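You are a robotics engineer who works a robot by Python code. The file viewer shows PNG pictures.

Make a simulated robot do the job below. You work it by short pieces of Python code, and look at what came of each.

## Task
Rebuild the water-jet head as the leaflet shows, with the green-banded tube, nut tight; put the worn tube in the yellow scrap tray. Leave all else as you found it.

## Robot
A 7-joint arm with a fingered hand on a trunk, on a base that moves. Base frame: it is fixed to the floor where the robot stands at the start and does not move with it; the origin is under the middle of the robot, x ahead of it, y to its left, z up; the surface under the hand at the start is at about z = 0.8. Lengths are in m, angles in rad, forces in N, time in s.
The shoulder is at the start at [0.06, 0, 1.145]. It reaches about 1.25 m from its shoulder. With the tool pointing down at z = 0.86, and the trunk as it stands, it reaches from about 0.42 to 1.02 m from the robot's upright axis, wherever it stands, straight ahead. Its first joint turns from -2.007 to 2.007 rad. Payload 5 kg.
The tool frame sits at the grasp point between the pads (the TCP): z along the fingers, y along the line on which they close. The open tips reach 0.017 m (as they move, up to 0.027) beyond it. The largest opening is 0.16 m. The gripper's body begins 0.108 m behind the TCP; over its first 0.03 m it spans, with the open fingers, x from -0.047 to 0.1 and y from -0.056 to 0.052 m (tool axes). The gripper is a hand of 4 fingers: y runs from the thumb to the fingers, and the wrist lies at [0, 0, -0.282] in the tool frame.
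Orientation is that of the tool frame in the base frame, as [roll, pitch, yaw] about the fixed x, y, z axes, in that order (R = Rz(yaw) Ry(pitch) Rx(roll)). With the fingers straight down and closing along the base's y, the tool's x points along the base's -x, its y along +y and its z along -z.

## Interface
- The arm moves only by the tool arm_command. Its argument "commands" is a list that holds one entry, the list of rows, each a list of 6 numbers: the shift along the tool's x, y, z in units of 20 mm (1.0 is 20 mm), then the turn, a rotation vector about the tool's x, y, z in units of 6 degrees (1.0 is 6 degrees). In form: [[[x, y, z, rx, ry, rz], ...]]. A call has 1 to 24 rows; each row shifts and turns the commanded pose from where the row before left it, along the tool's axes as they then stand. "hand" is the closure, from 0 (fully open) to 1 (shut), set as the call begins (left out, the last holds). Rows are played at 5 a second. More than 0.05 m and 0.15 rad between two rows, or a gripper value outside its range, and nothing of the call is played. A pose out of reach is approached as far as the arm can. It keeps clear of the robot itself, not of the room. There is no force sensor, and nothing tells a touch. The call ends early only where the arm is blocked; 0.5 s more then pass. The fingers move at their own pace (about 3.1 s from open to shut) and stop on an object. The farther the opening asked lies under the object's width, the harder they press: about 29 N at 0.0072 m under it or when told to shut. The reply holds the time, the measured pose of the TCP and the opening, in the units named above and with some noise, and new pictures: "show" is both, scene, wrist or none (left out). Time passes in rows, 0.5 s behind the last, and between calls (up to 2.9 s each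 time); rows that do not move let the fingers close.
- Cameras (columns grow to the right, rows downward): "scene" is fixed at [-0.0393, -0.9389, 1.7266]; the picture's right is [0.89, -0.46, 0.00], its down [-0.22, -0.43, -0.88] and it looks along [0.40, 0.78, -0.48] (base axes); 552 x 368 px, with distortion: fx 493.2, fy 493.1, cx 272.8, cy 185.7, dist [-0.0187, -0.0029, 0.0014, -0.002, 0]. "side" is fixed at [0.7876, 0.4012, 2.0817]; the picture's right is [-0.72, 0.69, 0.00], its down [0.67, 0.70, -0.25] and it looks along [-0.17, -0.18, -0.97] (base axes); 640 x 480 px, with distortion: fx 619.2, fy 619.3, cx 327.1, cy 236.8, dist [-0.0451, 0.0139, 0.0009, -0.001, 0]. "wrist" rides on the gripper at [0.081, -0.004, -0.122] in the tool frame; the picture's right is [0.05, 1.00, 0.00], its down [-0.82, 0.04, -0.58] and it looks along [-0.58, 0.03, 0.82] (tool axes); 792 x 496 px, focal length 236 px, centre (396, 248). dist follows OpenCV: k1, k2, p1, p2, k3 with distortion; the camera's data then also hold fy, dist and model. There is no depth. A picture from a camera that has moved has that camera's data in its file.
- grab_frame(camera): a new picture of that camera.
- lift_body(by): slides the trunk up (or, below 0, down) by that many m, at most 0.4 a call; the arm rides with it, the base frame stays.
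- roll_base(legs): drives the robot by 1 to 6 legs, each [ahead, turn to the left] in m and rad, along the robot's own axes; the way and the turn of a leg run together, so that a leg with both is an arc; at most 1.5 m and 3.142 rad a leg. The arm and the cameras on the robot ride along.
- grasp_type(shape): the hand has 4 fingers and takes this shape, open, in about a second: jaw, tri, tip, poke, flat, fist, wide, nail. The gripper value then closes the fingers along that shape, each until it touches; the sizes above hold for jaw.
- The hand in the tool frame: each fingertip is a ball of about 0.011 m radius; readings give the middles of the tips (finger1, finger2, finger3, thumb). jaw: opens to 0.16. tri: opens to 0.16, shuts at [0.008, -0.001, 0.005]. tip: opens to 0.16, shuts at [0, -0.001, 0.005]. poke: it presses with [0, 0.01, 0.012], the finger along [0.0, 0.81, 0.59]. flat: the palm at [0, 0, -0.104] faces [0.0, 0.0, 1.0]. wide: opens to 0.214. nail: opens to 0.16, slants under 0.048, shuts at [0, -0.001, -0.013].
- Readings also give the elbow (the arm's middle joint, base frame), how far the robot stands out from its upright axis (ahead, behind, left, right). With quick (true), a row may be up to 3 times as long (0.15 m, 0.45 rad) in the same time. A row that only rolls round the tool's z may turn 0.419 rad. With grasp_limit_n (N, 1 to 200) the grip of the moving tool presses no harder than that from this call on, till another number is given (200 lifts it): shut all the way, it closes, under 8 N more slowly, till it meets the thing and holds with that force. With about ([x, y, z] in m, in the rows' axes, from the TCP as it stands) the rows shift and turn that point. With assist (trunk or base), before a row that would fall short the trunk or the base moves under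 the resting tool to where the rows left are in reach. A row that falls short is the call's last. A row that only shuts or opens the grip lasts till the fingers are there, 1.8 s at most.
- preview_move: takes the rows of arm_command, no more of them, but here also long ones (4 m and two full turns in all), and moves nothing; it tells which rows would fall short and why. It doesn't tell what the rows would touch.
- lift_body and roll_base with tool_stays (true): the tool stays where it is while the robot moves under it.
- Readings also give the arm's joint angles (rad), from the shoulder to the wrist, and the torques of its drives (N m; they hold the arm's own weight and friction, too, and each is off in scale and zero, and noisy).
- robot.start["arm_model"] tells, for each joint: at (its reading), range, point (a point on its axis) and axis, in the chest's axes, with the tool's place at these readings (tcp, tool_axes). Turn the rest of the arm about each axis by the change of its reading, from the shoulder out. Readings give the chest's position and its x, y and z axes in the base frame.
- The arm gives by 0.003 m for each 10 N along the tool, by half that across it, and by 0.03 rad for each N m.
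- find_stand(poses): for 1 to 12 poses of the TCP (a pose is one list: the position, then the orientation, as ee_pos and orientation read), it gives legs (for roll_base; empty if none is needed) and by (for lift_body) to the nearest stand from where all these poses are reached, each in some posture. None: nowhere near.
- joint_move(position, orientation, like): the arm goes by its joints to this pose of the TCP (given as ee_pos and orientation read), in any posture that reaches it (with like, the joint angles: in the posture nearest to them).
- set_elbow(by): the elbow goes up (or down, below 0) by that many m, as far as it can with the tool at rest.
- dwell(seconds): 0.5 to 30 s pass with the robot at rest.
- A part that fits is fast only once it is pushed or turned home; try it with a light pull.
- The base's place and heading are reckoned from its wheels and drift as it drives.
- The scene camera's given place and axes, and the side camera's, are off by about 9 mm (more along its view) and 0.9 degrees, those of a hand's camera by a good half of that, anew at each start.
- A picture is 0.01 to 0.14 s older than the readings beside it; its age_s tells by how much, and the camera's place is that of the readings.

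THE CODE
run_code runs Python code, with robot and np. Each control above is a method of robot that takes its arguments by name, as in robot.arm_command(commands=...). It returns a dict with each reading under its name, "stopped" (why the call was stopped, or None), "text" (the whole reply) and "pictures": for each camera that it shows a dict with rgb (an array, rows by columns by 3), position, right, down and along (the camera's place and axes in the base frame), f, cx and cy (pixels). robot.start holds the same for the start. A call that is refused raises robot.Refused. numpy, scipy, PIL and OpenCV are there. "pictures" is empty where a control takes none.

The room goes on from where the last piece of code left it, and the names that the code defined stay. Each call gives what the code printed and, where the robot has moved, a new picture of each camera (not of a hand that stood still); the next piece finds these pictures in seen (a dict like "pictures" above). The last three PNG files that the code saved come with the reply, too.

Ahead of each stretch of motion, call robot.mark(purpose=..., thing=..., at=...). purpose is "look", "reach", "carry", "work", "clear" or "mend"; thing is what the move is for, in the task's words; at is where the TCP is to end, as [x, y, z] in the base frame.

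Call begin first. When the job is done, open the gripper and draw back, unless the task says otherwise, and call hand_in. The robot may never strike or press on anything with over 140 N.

Request:
begin()

```text
The code runs in /workdir/runs/start0.
t: 0.0
ee_pos: [0.569, 0.3552, 1.1129]
orientation: [3.142, 0.001, -3.141]
finger_gap: 0.1601
shape: jaw
fingertips: [[0.0297, 0.0901, 0.0077], [0.0001, 0.0901, 0.0074], [-0.0301, 0.0906, 0.0076], [0.0008, -0.093, 0.0044]]
joint angles: [-0.244, 0.368, 0.459, 1.789, -0.187, 1.026, -0.798]
joint torques: [0.64, -30.92, 5.08, -15.45, 0.22, -0.17, -0.01]
elbow: [0.2653, 0.0714, 1.5973]
trunk travel left (down, up): [-0.5, 0.49]
robot x, y, heading: [-0.0039, 0.0021, -0.001]
stands out: [0.635, 0.31, 0.458, 0.35]
chest position: [0.0005, -0.0004, 1.1451]
chest axes: [[1.0, 0.0, -0.0001], [0.0, 1.0, -0.0002], [0.0001, 0.0002, 1.0]]
at 0 s; pictures: scene, wrist, side
```

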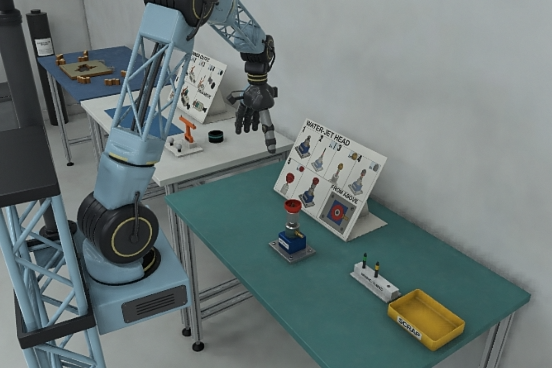

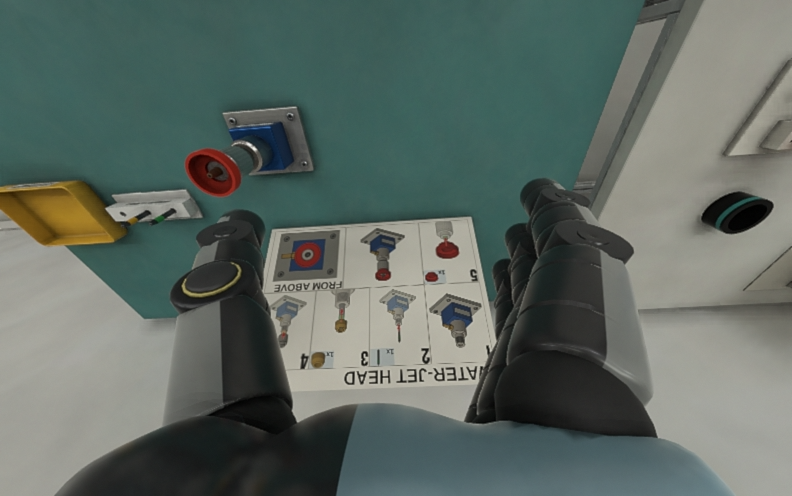

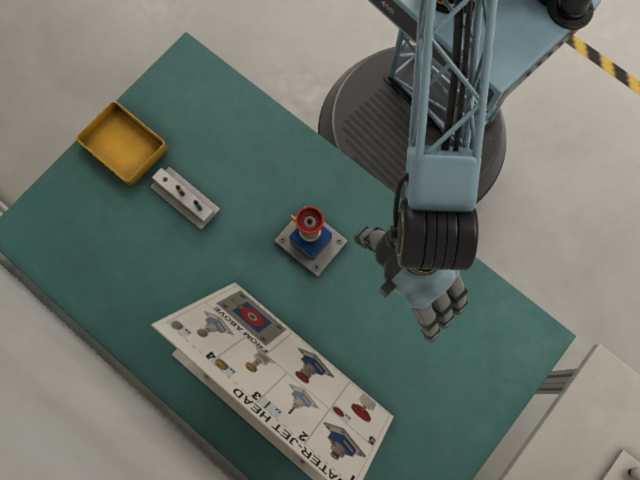

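```python
import cv2, numpy as np
from PIL import Image
print(robot.start.keys())
for k,v in robot.start.items():
    if k!='pictures': print(k, v)
P=robot.start['pictures']
for k,v in P.items():
    print(k,{a:b for a,b in v.items() if a!='rgb'}, v['rgb'].shape)
def crop(img,x0,y0,x1,y1,s,name,rot=0):
    c=img[y0:y1,x0:x1]
    c=cv2.resize(c,None,fx=s,fy=s,interpolation=cv2.INTER_CUBIC)
    if rot: c=np.rot90(c,rot)
    Image.fromarray(np.ascontiguousarray(c)).save(name)
crop(P['wrist']['rgb'],250,200,510,400,5,'a.png',2)
crop(P['scene']['rgb'],255,105,480,355,5,'b.png')
crop(P['side']['rgb'],140,270,410,480,5,'c.png',2)
```

```text
dict_keys(['stopped', 'text', 't', 'ee_pos', 'orientation', 'finger_gap', 'shape', 'fingertips', 'joint angles', 'joint torques', 'elbow', 'trunk travel left (down, up)', 'robot x, y, heading', 'stands out', 'chest position', 'chest axes', 'pictures', 'arm_model'])
stopped None
text t: 0.0
ee_pos: [0.569, 0.3552, 1.1129]
orientation: [3.142, 0.001, -3.141]
finger_gap: 0.1601
shape: jaw
fingertips: [[0.0297, 0.0901, 0.0077], [0.0001, 0.0901, 0.0074], [-0.0301, 0.0906, 0.0076], [0.0008, -0.093, 0.0044]]
joint angles: [-0.244, 0.368, 0.459, 1.789, -0.187, 1.026, -0.798]
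joint torques: [0.64, -30.92, 5.08, -15.45, 0.22, -0.17, -0.01]
elbow: [0.2653, 0.0714, 1.5973]
trunk travel left (down, up): [-0.5, 0.49]
robot x, y, heading: [-0.0039, 0.0021, -0.001]
stands out: [0.635, 0.31, 0.458, 0.35]
chest position: [0.0005, -0.0004, 1.1451]
chest axes: [[1.0, 0.0, -0.0001], [0.0, 1.0, -0.0002], [0.0001, 0.0002, 1.0]]
t 0.0
ee_pos [0.569, 0.3552, 1.1129]
orientation [3.142, 0.001, -3.141]
finger_gap 0.1601
shape jaw
fingertips [[0.0297, 0.0901, 0.0077], [0.0001, 0.0901, 0.0074], [-0.0301, 0.0906, 0.0076], [0.0008, -0.093, 0.0044]]
joint angles [-0.244, 0.368, 0.459, 1.789, -0.187, 1.026, -0.798]
joint torques [0.64, -30.92, 5.08, -15.45, 0.22, -0.17, -0.01]
elbow [0.2653, 0.0714, 1.5973]
trunk travel left (down, up) [-0.5, 0.49]
robot x, y, heading [-0.0039, 0.0021, -0.001]
stands out [0.635, 0.31, 0.458, 0.35]
chest position [0.0005, -0.0004, 1.1451]
chest axes [[1.0, 0.0, -0.0001], [0.0, 1.0, -0.0002], [0.0001, 0.0002, 1.0]]
arm_model {'at': [-0.244, 0.36861, 0.4585, 1.78931, -0.18762, 1.0266, -0.79744], 'range': [[-1.95477, 1.95477], [-0.31416, 2.70526], [-2.56563, 2.56563], [0.03491, 2.56563], [-2.86234, 2.86234], [-2.00713, 2.00713], [-3.00197, 3.00197]], 'point': [[0.0599, -0.0002, -0.0999], [0.0599, -0.0002, 0.0001], [0.1123, 0.0128, 0.1398], [0.2649, 0.0705, 0.4518], [0.3765, 0.1682, 0.4118], [0.5684, 0.3555, 0.2497], [0.5684, 0.3555, 0.1797]], 'axis': [[0.0001, 0.0002, -1.0], [-0.2416, 0.9704, 0.0002], [0.3496, 0.0869, 0.9328], [-0.6173, 0.7704, 0.1596], [0.6122, 0.5978, -0.5175], [-0.6986, 0.7155, 0.0001], [0.0001, 0.0002, -1.0]], 'slides': [False, False, False, False, False, False, False], 'tcp': [0.5684, 0.3556, -0.0321], 'tool_axes': [[-1.0, -0.0001, -0.0001], [-0.0001, 1.0, 0.0002], [0.0001, 0.0002, -1.0]]}
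scene {'position': array([-0.0393, -0.9389,  1.7266]), 'right': array([ 0.8877, -0.4605,  0.    ]), 'down': array([-0.2228, -0.4295, -0.8751]), 'along': array([ 0.403 ,  0.7768, -0.4839]), 'f': 493.2, 'cx': 272.8, 'cy': 185.7, 'fy': 493.1, 'dist': array([-0.0187, -0.0029,  0.0014, -0.002 ,  0.    ]), 'model': 'radial', 'age_s': 0.051} (368, 552, 3)
wrist {'position': array([0.4867, 0.3518, 1.234 ]), 'right': array([-5.100e-02,  9.987e-01, -7.000e-04]), 'down': array([0.8151, 0.042 , 0.5778]), 'along': array([ 0.5771,  0.0289, -0.8162]), 'f': 236.2, 'cx': 396.0, 'cy': 248.0, 'age_s': 0.035} (496, 792, 3)
side {'position': array([0.7876, 0.4012, 2.0817]), 'right': array([-0.7243,  0.6895,  0.    ]), 'down': array([ 0.6673,  0.7009, -0.2519]), 'along': array([-0.1737, -0.1825, -0.9677]), 'f': 619.2, 'cx': 327.1, 'cy': 236.8, 'fy': 619.3, 'dist': array([-0.0451,  0.0139,  0.0009, -0.001 ,  0.    ]), 'model': 'radial', 'age_s': 0.034} (480, 640, 3)
at 0 s; pictures: a.png, b.png, c.png
```

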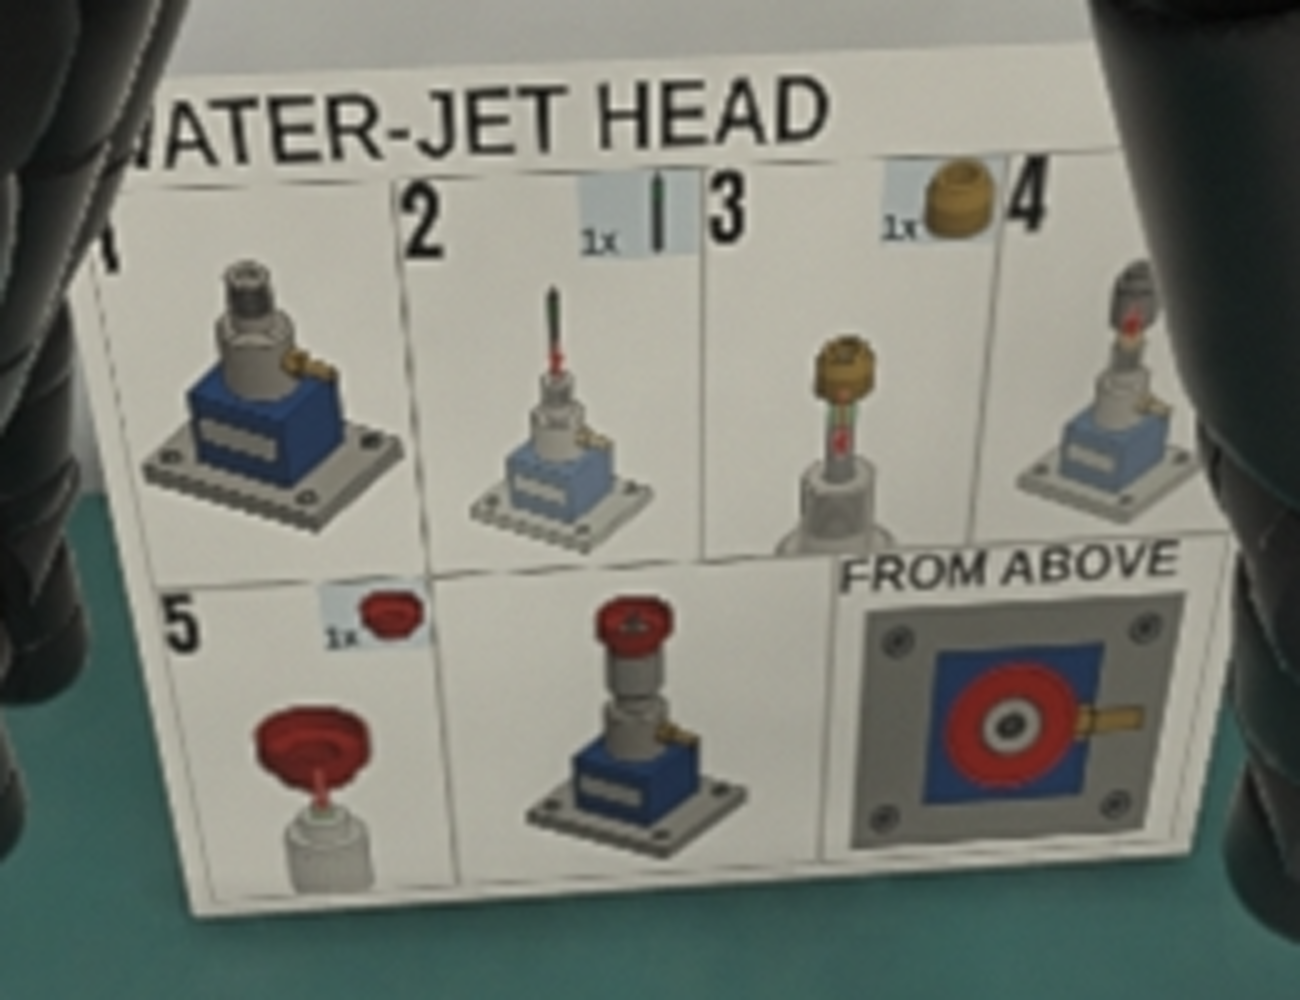

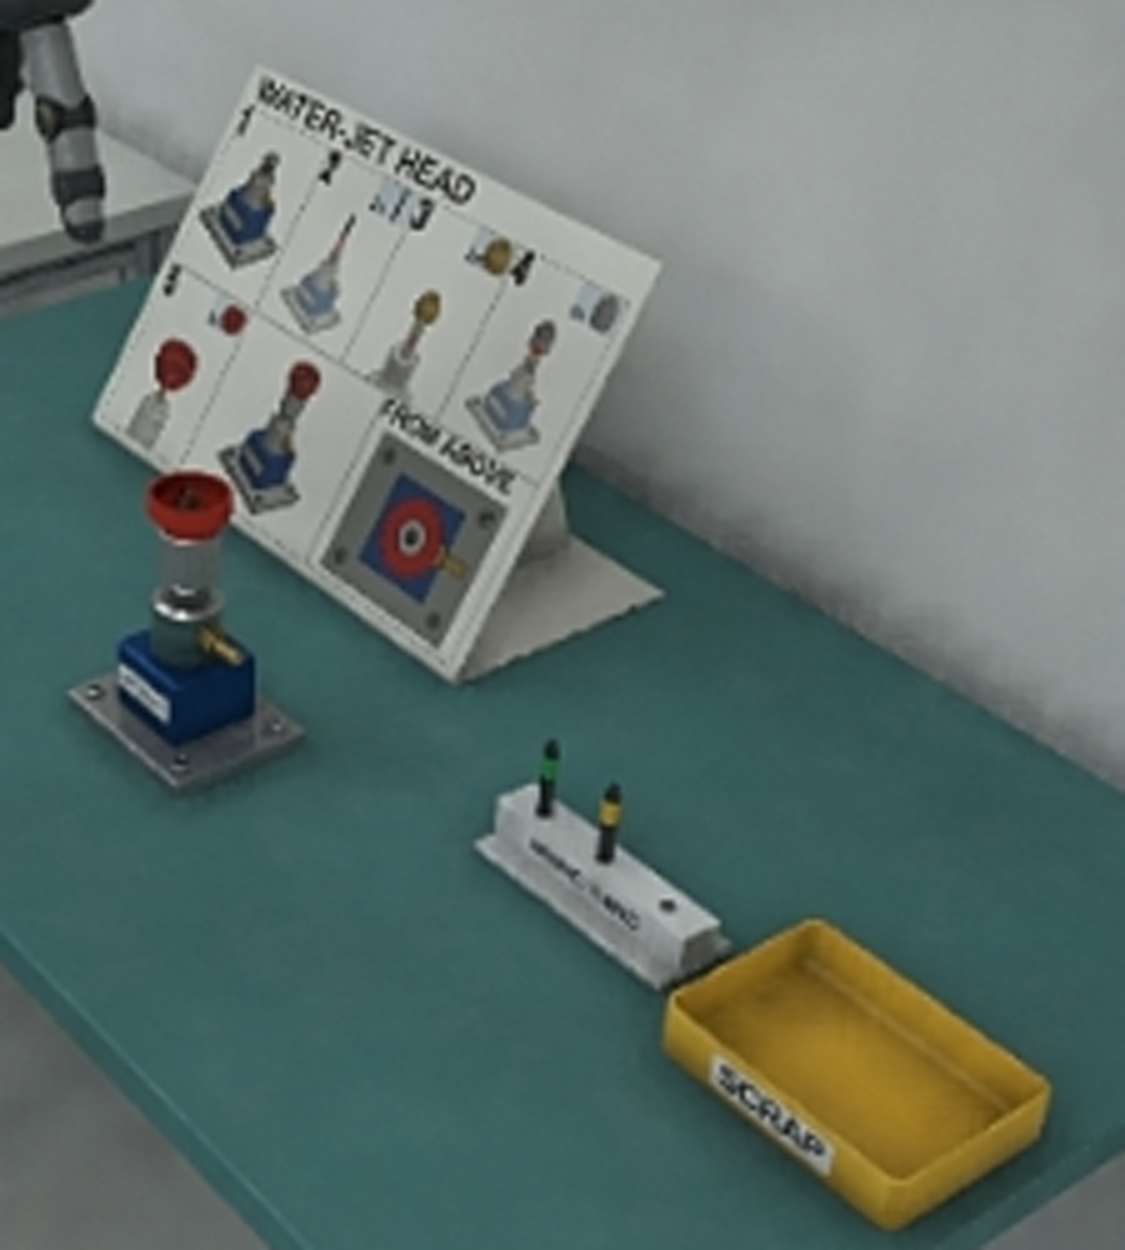

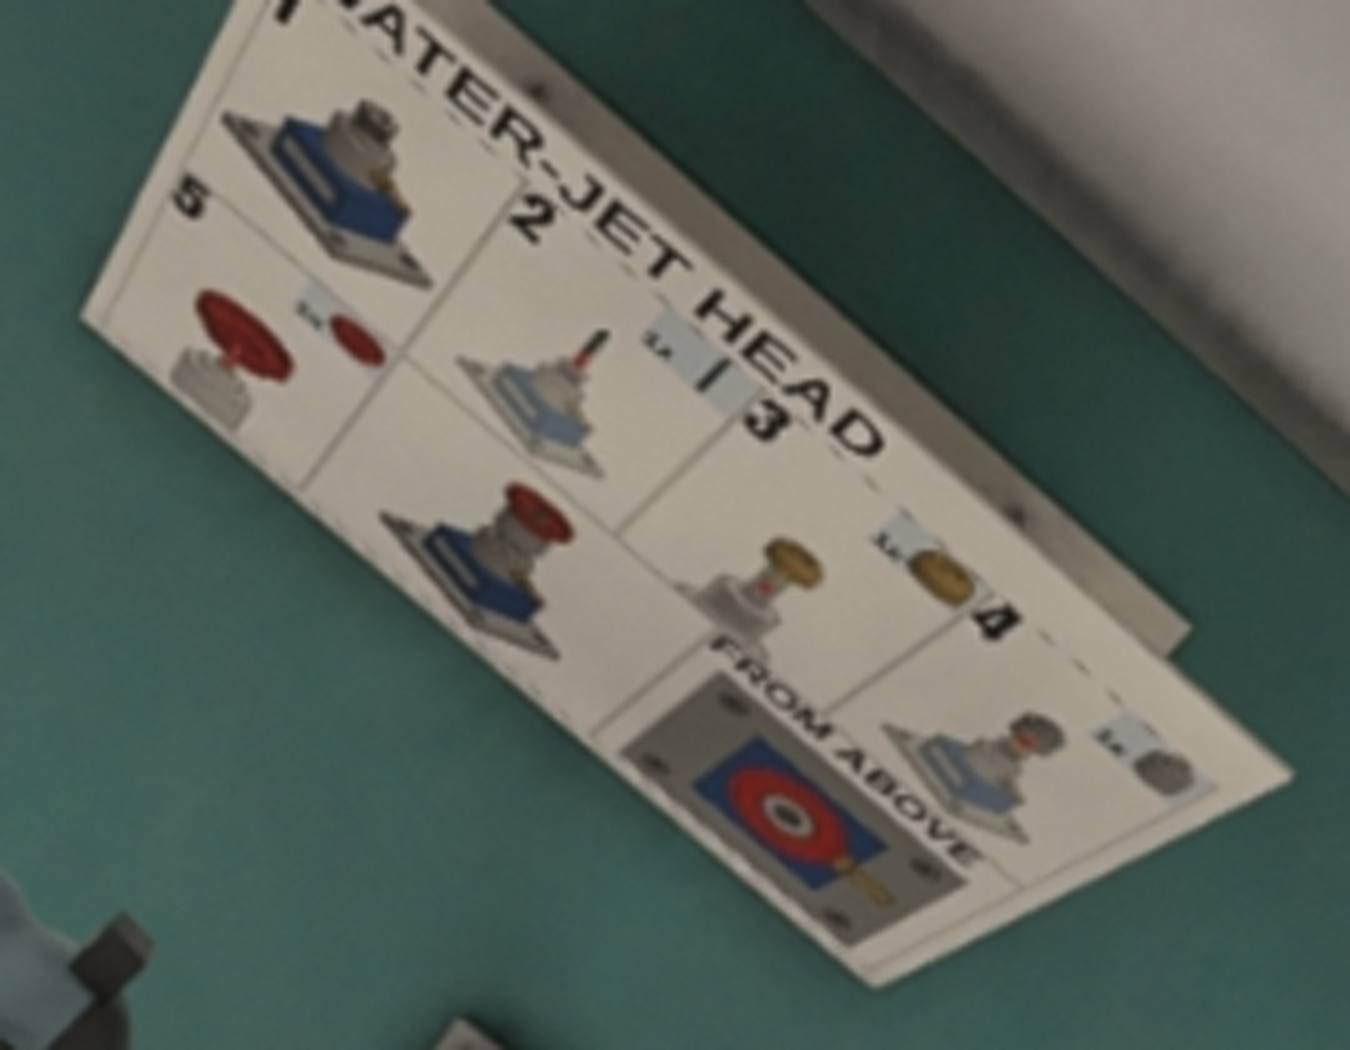

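```python
def grab(cam,n=6):
    L=[];last=None
    for i in range(n):
        r=robot.grab_frame(camera=cam)
        last=r['pictures'][cam]; L.append(last['rgb'].astype(np.float32))
    d=dict(last); d['rgb']=np.clip(np.mean(L,0),0,255).astype(np.uint8); d['reply']=r
    return d
W0=grab('wrist',6); S0=grab('scene',8); D0=grab('side',8)
print(W0['reply']['text'])
def crop(img,x0,y0,x1,y1,s,name,rot=0,gam=1.0):
    c=img[y0:y1,x0:x1]
    c=cv2.resize(c,None,fx=s,fy=s,interpolation=cv2.INTER_CUBIC)
    if gam!=1: c=(255*(c/255.)**gam).astype(np.uint8)
    if rot: c=np.rot90(c,rot)
    Image.fromarray(np.ascontiguousarray(c)).save(name)
crop(W0['rgb'],170,90,330,210,8,'a.png',0,0.8)
crop(S0['rgb'],260,190,325,270,14,'b.png',0,0.8)
crop(D0['rgb'],265,195,355,285,12,'c.png',0,0.8)
```

```text
taken
at 0 s; pictures: a.png, b.png, c.png
```

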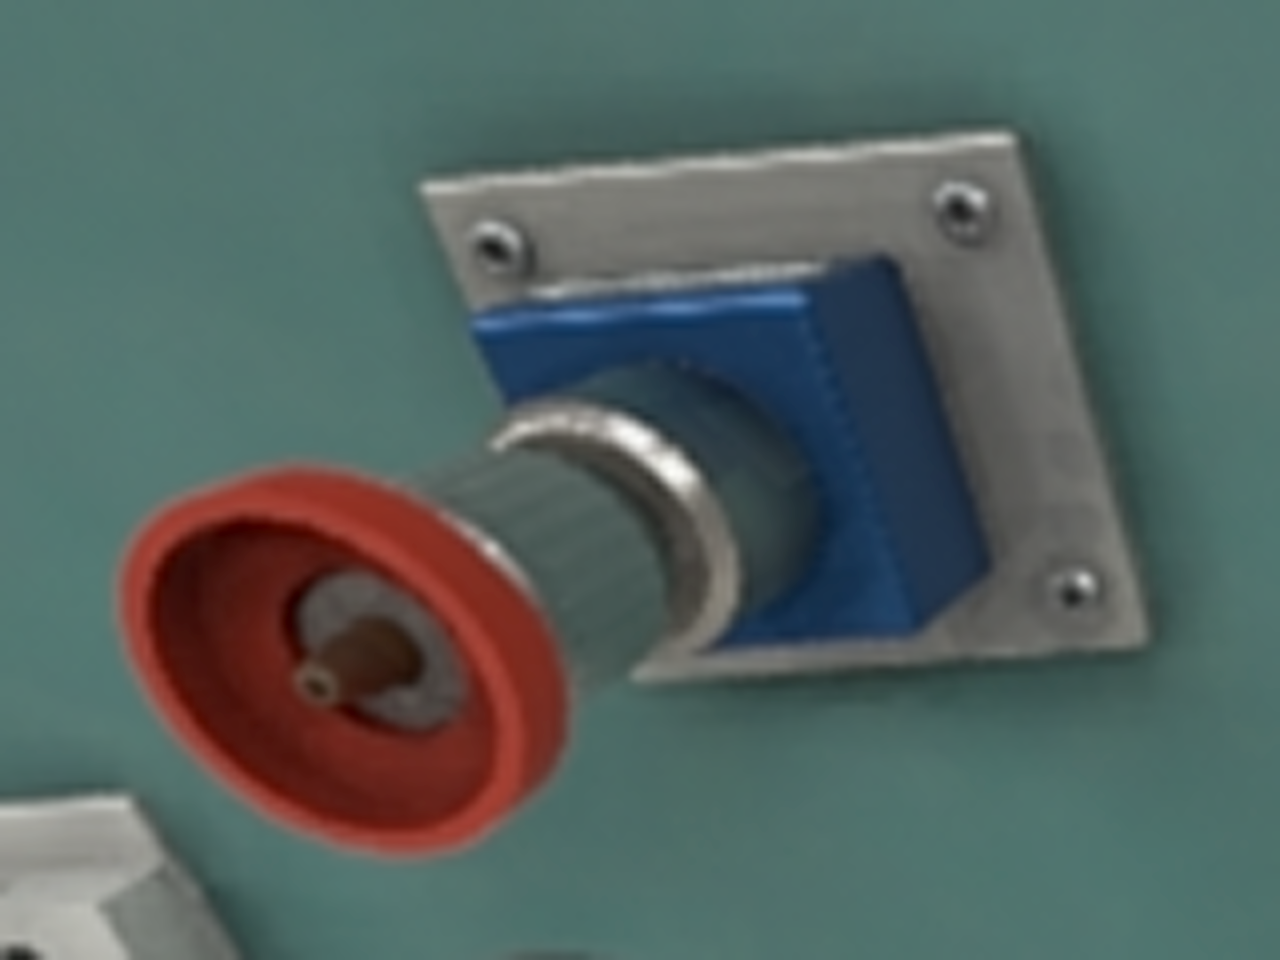

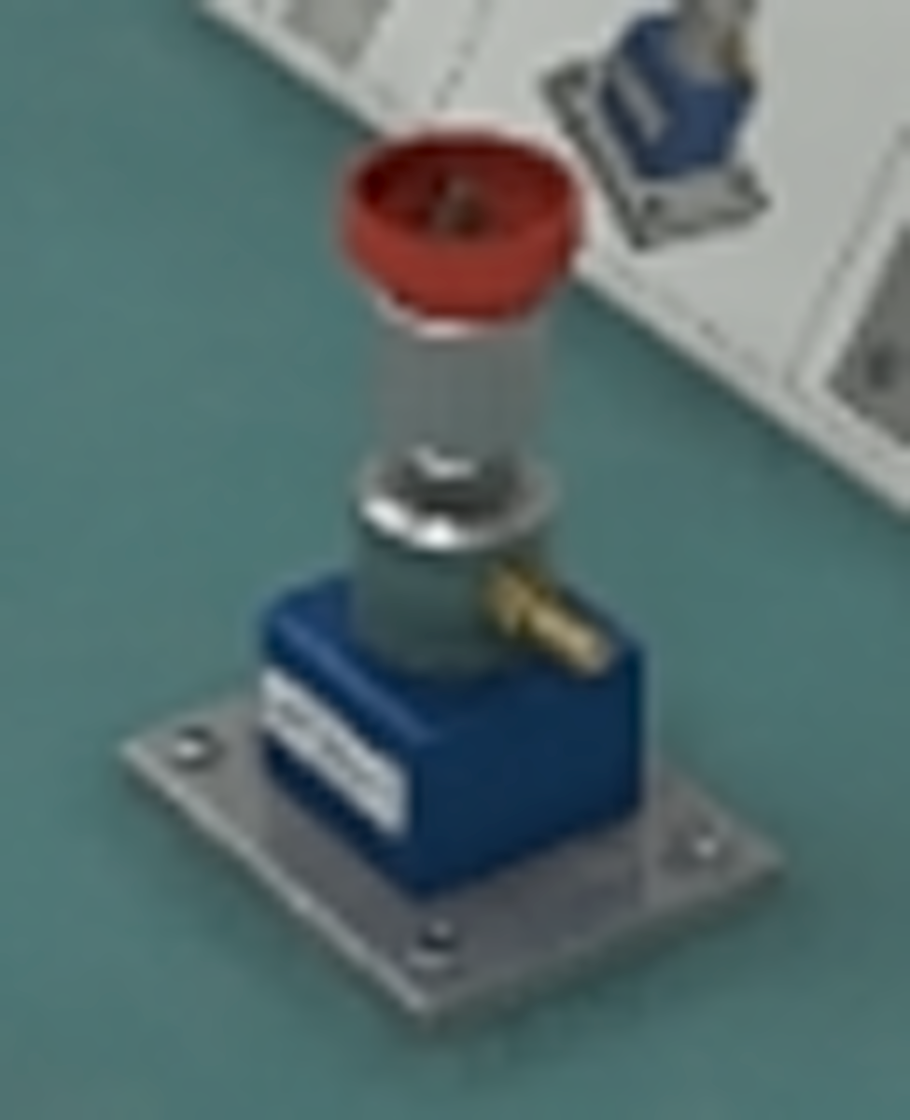

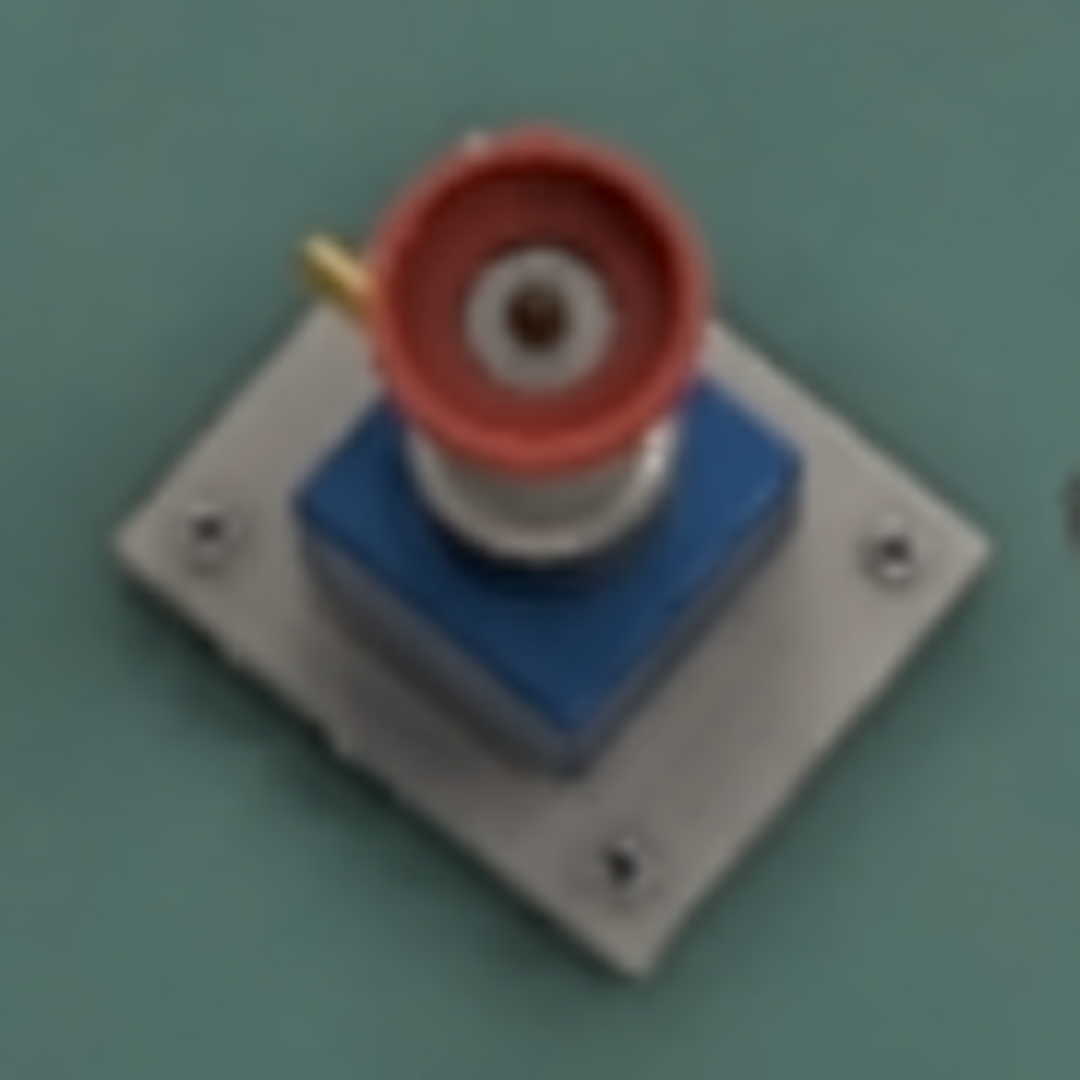

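```python
crop(W0['rgb'],90,175,220,240,10,'a.png',0,0.8)
crop(S0['rgb'],340,245,410,310,14,'b.png',0,0.8)
crop(D0['rgb'],140,155,230,240,12,'c.png',0,0.8)
```

```text
at 0 s; pictures: a.png, b.png, c.png
```

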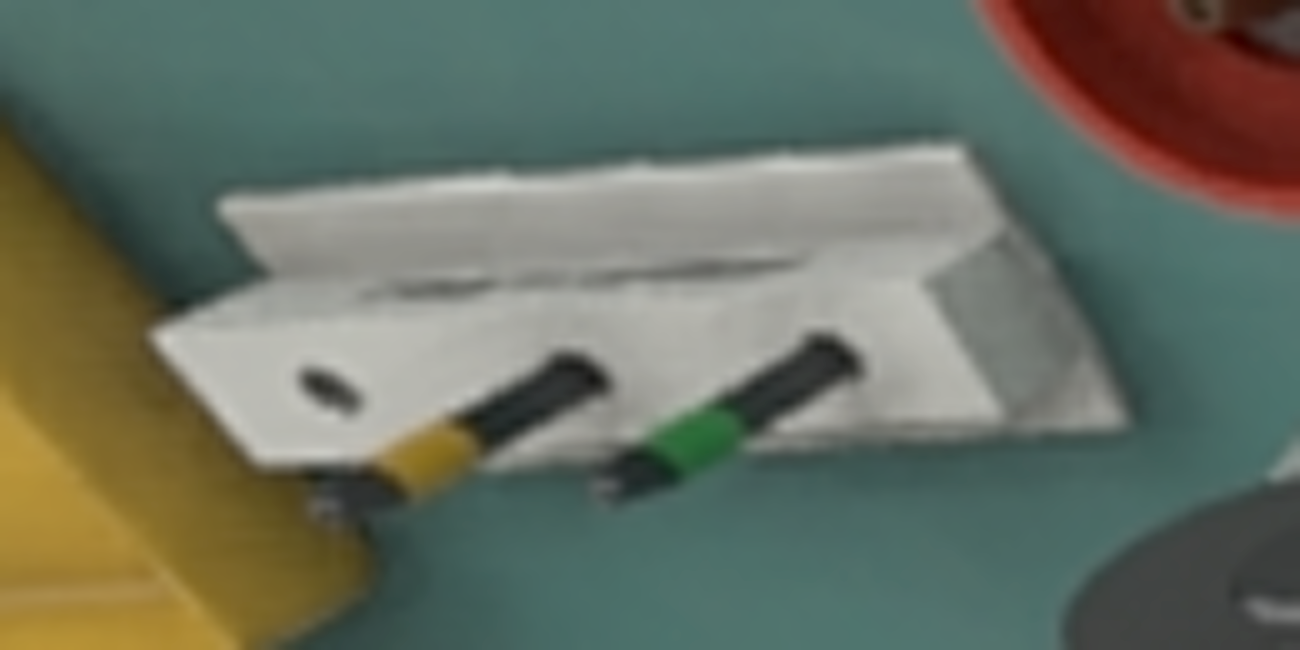

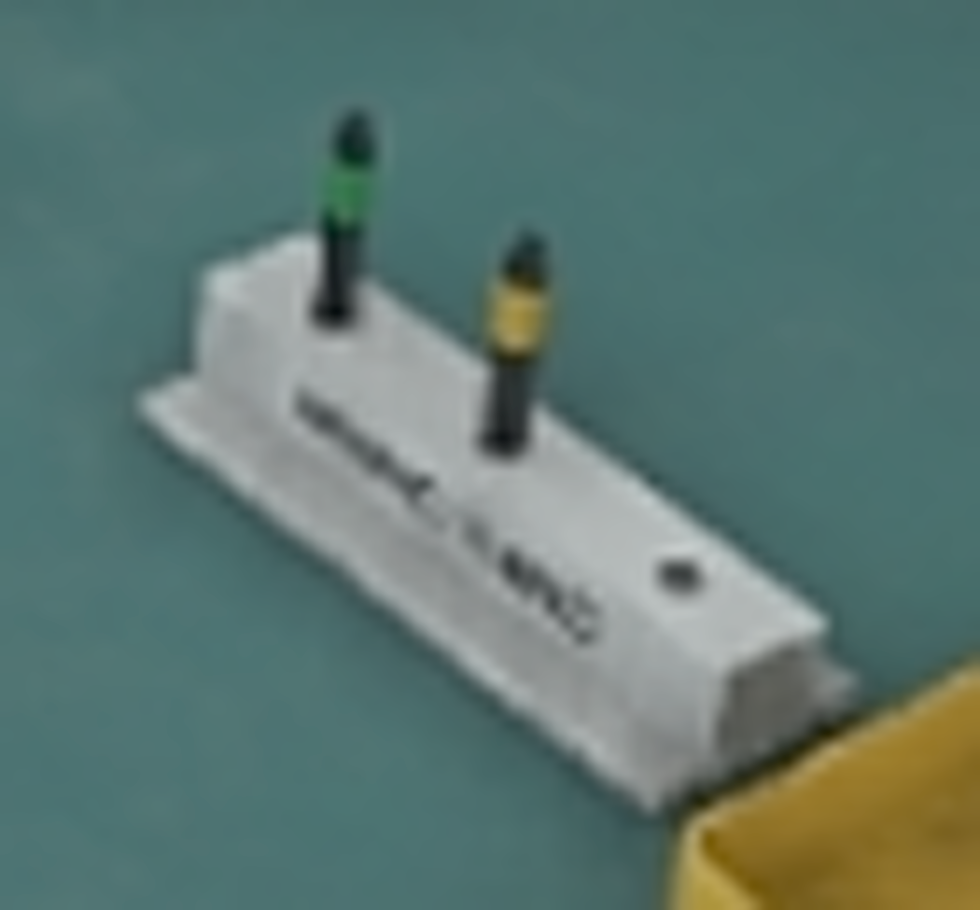

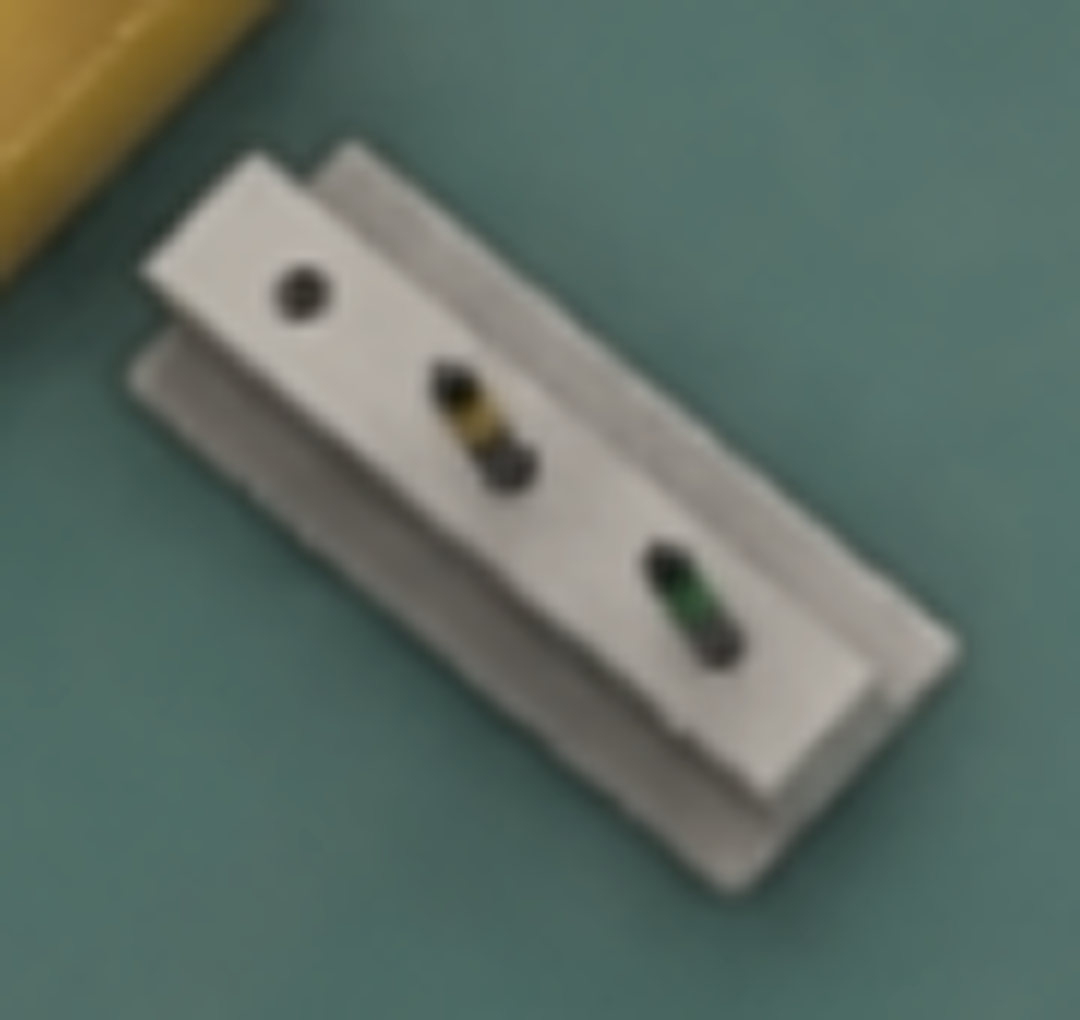

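```python
from scipy.spatial.transform import Rotation as Rot
from scipy.optimize import least_squares
def Rm(o): return Rot.from_euler('xyz',o).as_matrix()
def camR(c):
    R=np.stack([c['right'],c['down'],c['along']],1); U,_,Vt=np.linalg.svd(R); return U@Vt
def proj_raw(c,R,p,X):
    Xc=(np.atleast_2d(X)-p)@R
    x=Xc[:,0]/Xc[:,2]; y=Xc[:,1]/Xc[:,2]
    if 'dist' in c:
        k1,k2,p1,p2,k3=c['dist']; r2=x*x+y*y; d=1+k1*r2+k2*r2*r2+k3*r2**3
        x,y=x*d+2*p1*x*y+p2*(r2+2*x*x), y*d+p1*(r2+2*y*y)+2*p2*x*y
    return np.stack([c['f']*x+c['cx'],c.get('fy',c['f'])*y+c['cy']],1)
# corrections: name -> 6-vector (rot in cam frame, shift in cam frame)
CORR={'wrist':np.zeros(6),'scene':np.zeros(6),'side':np.zeros(6)}
def kind(c): return {792:'wrist',552:'scene',640:'side'}[c['rgb'].shape[1]]
def campose(c,corr=None):
    k=(corr or CORR)[kind(c)]; R=camR(c)
    return R@Rot.from_rotvec(k[:3]).as_matrix(), np.array(c['position'])+R@k[3:6]
def proj(c,X,corr=None):
    R,p=campose(c,corr); return proj_raw(c,R,p,X)
def ray(c,uv):
    R,p=campose(c)
    x=(uv[0]-c['cx'])/c['f']; y=(uv[1]-c['cy'])/c.get('fy',c['f'])
    if 'dist' in c:
        K=np.array([[c['f'],0,c['cx']],[0,c['fy'],c['cy']],[0,0,1]])
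        x,y=cv2.undistortPoints(np.array([[uv]],float),K,np.array(c['dist']))[0,0]
    d=R@np.array([x,y,1.]); return p,d/np.linalg.norm(d)
def onz(c,uv,z):
    p,d=ray(c,uv); return p+d*(z-p[2])/d[2]
OBS=[]
def add(c,x0,y0,s,pts,sig=0.4):
    for n,(u,v) in pts.items(): OBS.append((c,n,np.array([x0+u/s,y0+v/s]),sig))
add(W0,170,90,8,dict(sA=(494,249),sB=(961,210),sC=(1071,592),pA=(420,186),pB=(1015,133),pC=(1147,640),pD=(632,678),tip=(318,685)))
add(S0,260,190,14,dict(sB=(192,747),sA=(434,938),sD=(705,845),pB=(120,748),pA=(425,1012),pD=(785,857)))
add(S0,260,190,14,dict(tip=(455,180)),1.0)
add(D0,265,195,12,dict(sD=(207,528),sB=(894,552),sC=(621,864),pD=(113,545),pB=(992,547),pC=(640,978),tip=(537,300)))
add(W0,90,175,10,dict(h3=(330,391),r1=(152,335),r2=(258,466),r3=(925,283),r4=(1005,415),b1=(217,203),b3=(963,147),b4=(1130,425),gt=(606,487),yt=(325,508)))
add(S0,340,245,14,dict(h3=(680,577),r1=(725,675),r2=(828,628),r3=(205,275),r4=(310,235),b1=(652,808),b3=(137,402),b2=(858,682),gt=(357,112),yt=(530,236)))
add(D0,140,155,12,dict(h3=(302,294),r1=(257,152),r2=(140,270),r3=(878,672),r4=(768,797),b1=(353,140),b3=(962,648),b4=(735,897),b2=(125,378),gt=(660,553),yt=(447,370)))
PTS={}
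def tri(obs):
    A=np.zeros((3,3));b=np.zeros(3)
    for c,uv in obs:
        p,d=ray(c,uv); M=np.eye(3)-np.outer(d,d); A+=M;b+=M@p
    return np.linalg.lstsq(A,b,rcond=None)[0]
LEVEL=[['sA','sB','sC','sD'],['pA','pB','pC','pD'],['r1','r2','r3','r4','h3'],['b1','b2','b3','b4'],['gt','yt']]
def BA(verbose=True):
    names=sorted({o[1] for o in OBS})
    X0=np.array([PTS.get(n) if n in PTS else tri([(o[0],o[2]) for o in OBS if o[1]==n]) for n in names])
    ks=['wrist','scene','side']; idx={n:i for i,n in enumerate(names)}
    cams={}
    for o in OBS: cams.setdefault(id(o[0]),[o[0],[]])[1].append(o)
    def res(x):
        corr={k:x[6*i:6*i+6] for i,k in enumerate(ks)}; X=x[18:].reshape(-1,3); r=[]
        for c,os_ in cams.values():
            uv=proj(c,X[[idx[o[1]] for o in os_]],corr)
            r.append(((uv-np.array([o[2] for o in os_]))/np.array([o[3] for o in os_])[:,None]).ravel())
        for k in ks:
            f=0.55 if k=='wrist' else 1
            r.append(corr[k]/(f*np.array([.009,.009,.009,.005,.005,.008])))
        for g in LEVEL:
            z=X[[idx[n] for n in g if n in idx],2]; r.append((z-z.mean())/0.0005)
        return np.concatenate(r)
    s=least_squares(res,np.concatenate([CORR[k] for k in ks]+[X0.ravel()]),loss='soft_l1',x_scale=0.01)
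    for i,k in enumerate(ks): CORR[k]=s.x[6*i:6*i+6]
    C=np.linalg.inv(s.jac.T@s.jac); sd=np.sqrt(np.diag(C))[18:].reshape(-1,3)
    for n,X in zip(names,s.x[18:].reshape(-1,3)): PTS[n]=X
    if verbose:
        print('cost',s.cost,len(s.fun)); print({k:np.round(v,4) for k,v in CORR.items()})
        for n in names: print(n,np.round(PTS[n],4),np.round(sd[idx[n]]*1000,1),[np.round(proj(o[0],PTS[n])[0]-o[2],1).tolist() for o in OBS if o[1]==n])
BA()
```

```text
cost 14.269245586499842 143
{'wrist': array([ 0.0007,  0.0004,  0.0027,  0.0011,  0.0013, -0.0001]), 'scene': array([ 0.0001, -0.0058, -0.0003, -0.0001,  0.0009, -0.0049]), 'side': array([-0.0004,  0.0065, -0.0068,  0.0001, -0.0022,  0.0236])}
b1 [ 0.6923 -0.1811  0.8067] [4.8 4.7 6.1] [[-0.0, -0.2], [0.0, -0.3], [-0.1, 0.1]]
b2 [ 0.7503 -0.1734  0.807 ] [5.1 4.7 6.1] [[0.2, 0.3], [0.2, 0.1]]
b3 [ 0.6744 -0.0338  0.8067] [4.5 3.9 6.1] [[-0.0, 0.0], [0.0, -0.2], [0.0, -0.1]]
b4 [ 0.733  -0.0267  0.8068] [4.8 4.  6.1] [[0.2, 0.0], [-0.0, -0.2]]
gt [ 0.7067 -0.0542  0.8826] [4.5 4.  5.6] [[-0.1, 0.4], [-0.2, 0.2], [0.2, 0.1]]
h3 [ 0.7186 -0.1533  0.8314] [4.8 4.5 5.9] [[0.0, -0.1], [0.2, 0.2], [0.1, 0.1]]
pA [0.5418 0.0856 0.813 ] [4.  3.5 6.1] [[-0.0, -0.0], [0.0, -0.0]]
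pB [0.5272 0.2024 0.8129] [4.  3.3 6.2] [[-0.3, 0.0], [-0.1, -0.1], [0.2, 0.3]]
pC [0.6232 0.2143 0.8131] [4.2 3.4 6.2] [[0.5, -0.1], [-0.3, -0.3]]
pD [0.6377 0.0971 0.8131] [4.3 3.5 6.2] [[0.0, 0.1], [-0.3, 0.2], [-0.1, -0.0]]
r1 [ 0.708  -0.1793  0.8314] [4.8 4.6 5.9] [[-0.0, -0.2], [0.0, 0.0], [-0.1, 0.2]]
r2 [ 0.736  -0.1771  0.8312] [4.9 4.7 5.9] [[0.1, -0.1], [0.3, -0.3], [0.1, -0.3]]
r3 [ 0.6907 -0.0311  0.8312] [4.5 3.9 5.9] [[-0.2, -0.0], [-0.1, 0.1], [0.0, 0.5]]
r4 [ 0.7183 -0.0285  0.8311] [4.6 3.9 5.9] [[0.0, 0.2], [-0.4, -0.2], [-0.1, -0.3]]
sA [0.5515 0.0987 0.8168] [4.  3.6 6.3] [[0.1, -0.0], [0.1, 1.0]]
sB [0.5404 0.1912 0.8164] [4.  3.3 6.3] [[-0.0, 0.0], [0.1, -0.2], [0.1, -0.1]]
sC [0.6126 0.1995 0.8165] [4.1 3.3 6.3] [[-0.2, -0.0], [0.1, 0.2]]
sD [0.624  0.1068 0.8164] [4.3 3.5 6.3] [[0.0, -0.3], [-0.0, -0.1]]
tip [0.5834 0.1512 0.9743] [3.7 3.1 4.9] [[0.1, 0.0], [0.3, -0.1], [0.0, -0.2]]
yt [ 0.7124 -0.1035  0.8828] [4.6 4.2 5.6] [[0.0, 0.0], [-0.2, 0.2], [-0.1, 0.1]]
at 0 s; pictures: none, as the robot has not moved
```

```python
def view(c,x0,y0,x1,y1,s,name,rings=(),pts=(),gam=0.8,lines=(),ret=False):
    im=cv2.resize(c['rgb'][y0:y1,x0:x1],None,fx=s,fy=s,interpolation=cv2.INTER_CUBIC)
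    im=np.ascontiguousarray((255*(im/255.)**gam).astype(np.uint8))
    cols=[(255,255,0),(0,255,255),(255,0,255),(0,255,0),(255,255,255),(255,128,0)]
    t=np.linspace(0,2*np.pi,48,endpoint=False)
    for i,(x,y,z,r) in enumerate(rings):
        uv=(proj(c,np.stack([x+r*np.cos(t),y+r*np.sin(t),z+0*t],1))-[x0,y0])*s
        for u,v in uv: cv2.circle(im,(int(u),int(v)),1,cols[i%6],-1)
    for i,X in enumerate(pts):
        u,v=(proj(c,np.array(X))[0]-[x0,y0])*s
        cv2.drawMarker(im,(int(u),int(v)),cols[i%6],cv2.MARKER_CROSS,12,1)
    for i,(A,B) in enumerate(lines):
        uv=(proj(c,np.array([A,B]))-[x0,y0])*s
        cv2.line(im,tuple(int(a) for a in uv[0]),tuple(int(a) for a in uv[1]),cols[i%6],1)
    if ret: return im
    Image.fromarray(im).save(name)
ax=np.array([0.5828,0.1505])
rings=[(*ax,0.972,0.026),(*ax,0.960,0.026),(*ax,0.952,0.011),(*ax,0.938,0.018),(*ax,0.905,0.018),(*ax,0.89,0.022),(*ax,0.856,0.022)]
view(W0,170,90,330,210,8,'a.png',rings)
view(S0,260,190,325,270,14,'b.png',rings)
view(D0,265,195,355,285,12,'c.png',rings)
for n,uv in dict(t1=(115,101),t2=(166,146),t3=(130,184),t4=(77,138)).items(): print(n,onz(D0,uv,0.835))
for n,uv in dict(l1=(237,283),l2=(393,417),T1=(187,33),T2=(575,335),T3=(0,220)).items(): print(n,onz(D0,uv,0.802))
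print(tri([(D0,(152,324)),(S0,(387,157))]))
```

```text
t1 [ 0.68341991 -0.36752902  0.835     ]
t2 [ 0.66945947 -0.20929239  0.835     ]
t3 [ 0.77889428 -0.19492328  0.835     ]
t4 [ 0.79680424 -0.35503511  0.835     ]
l1 [0.75300319 0.10902841 0.802     ]
l2 [0.70642638 0.51826624 0.802     ]
T1 [ 0.45268959 -0.41036815  0.802     ]
T2 [0.3236167  0.66078875 0.802     ]
T3 [ 1.03196039 -0.33858937  0.802     ]
[0.90254988 0.12575964 1.06555917]
at 0 s; pictures: a.png, b.png, c.png
```

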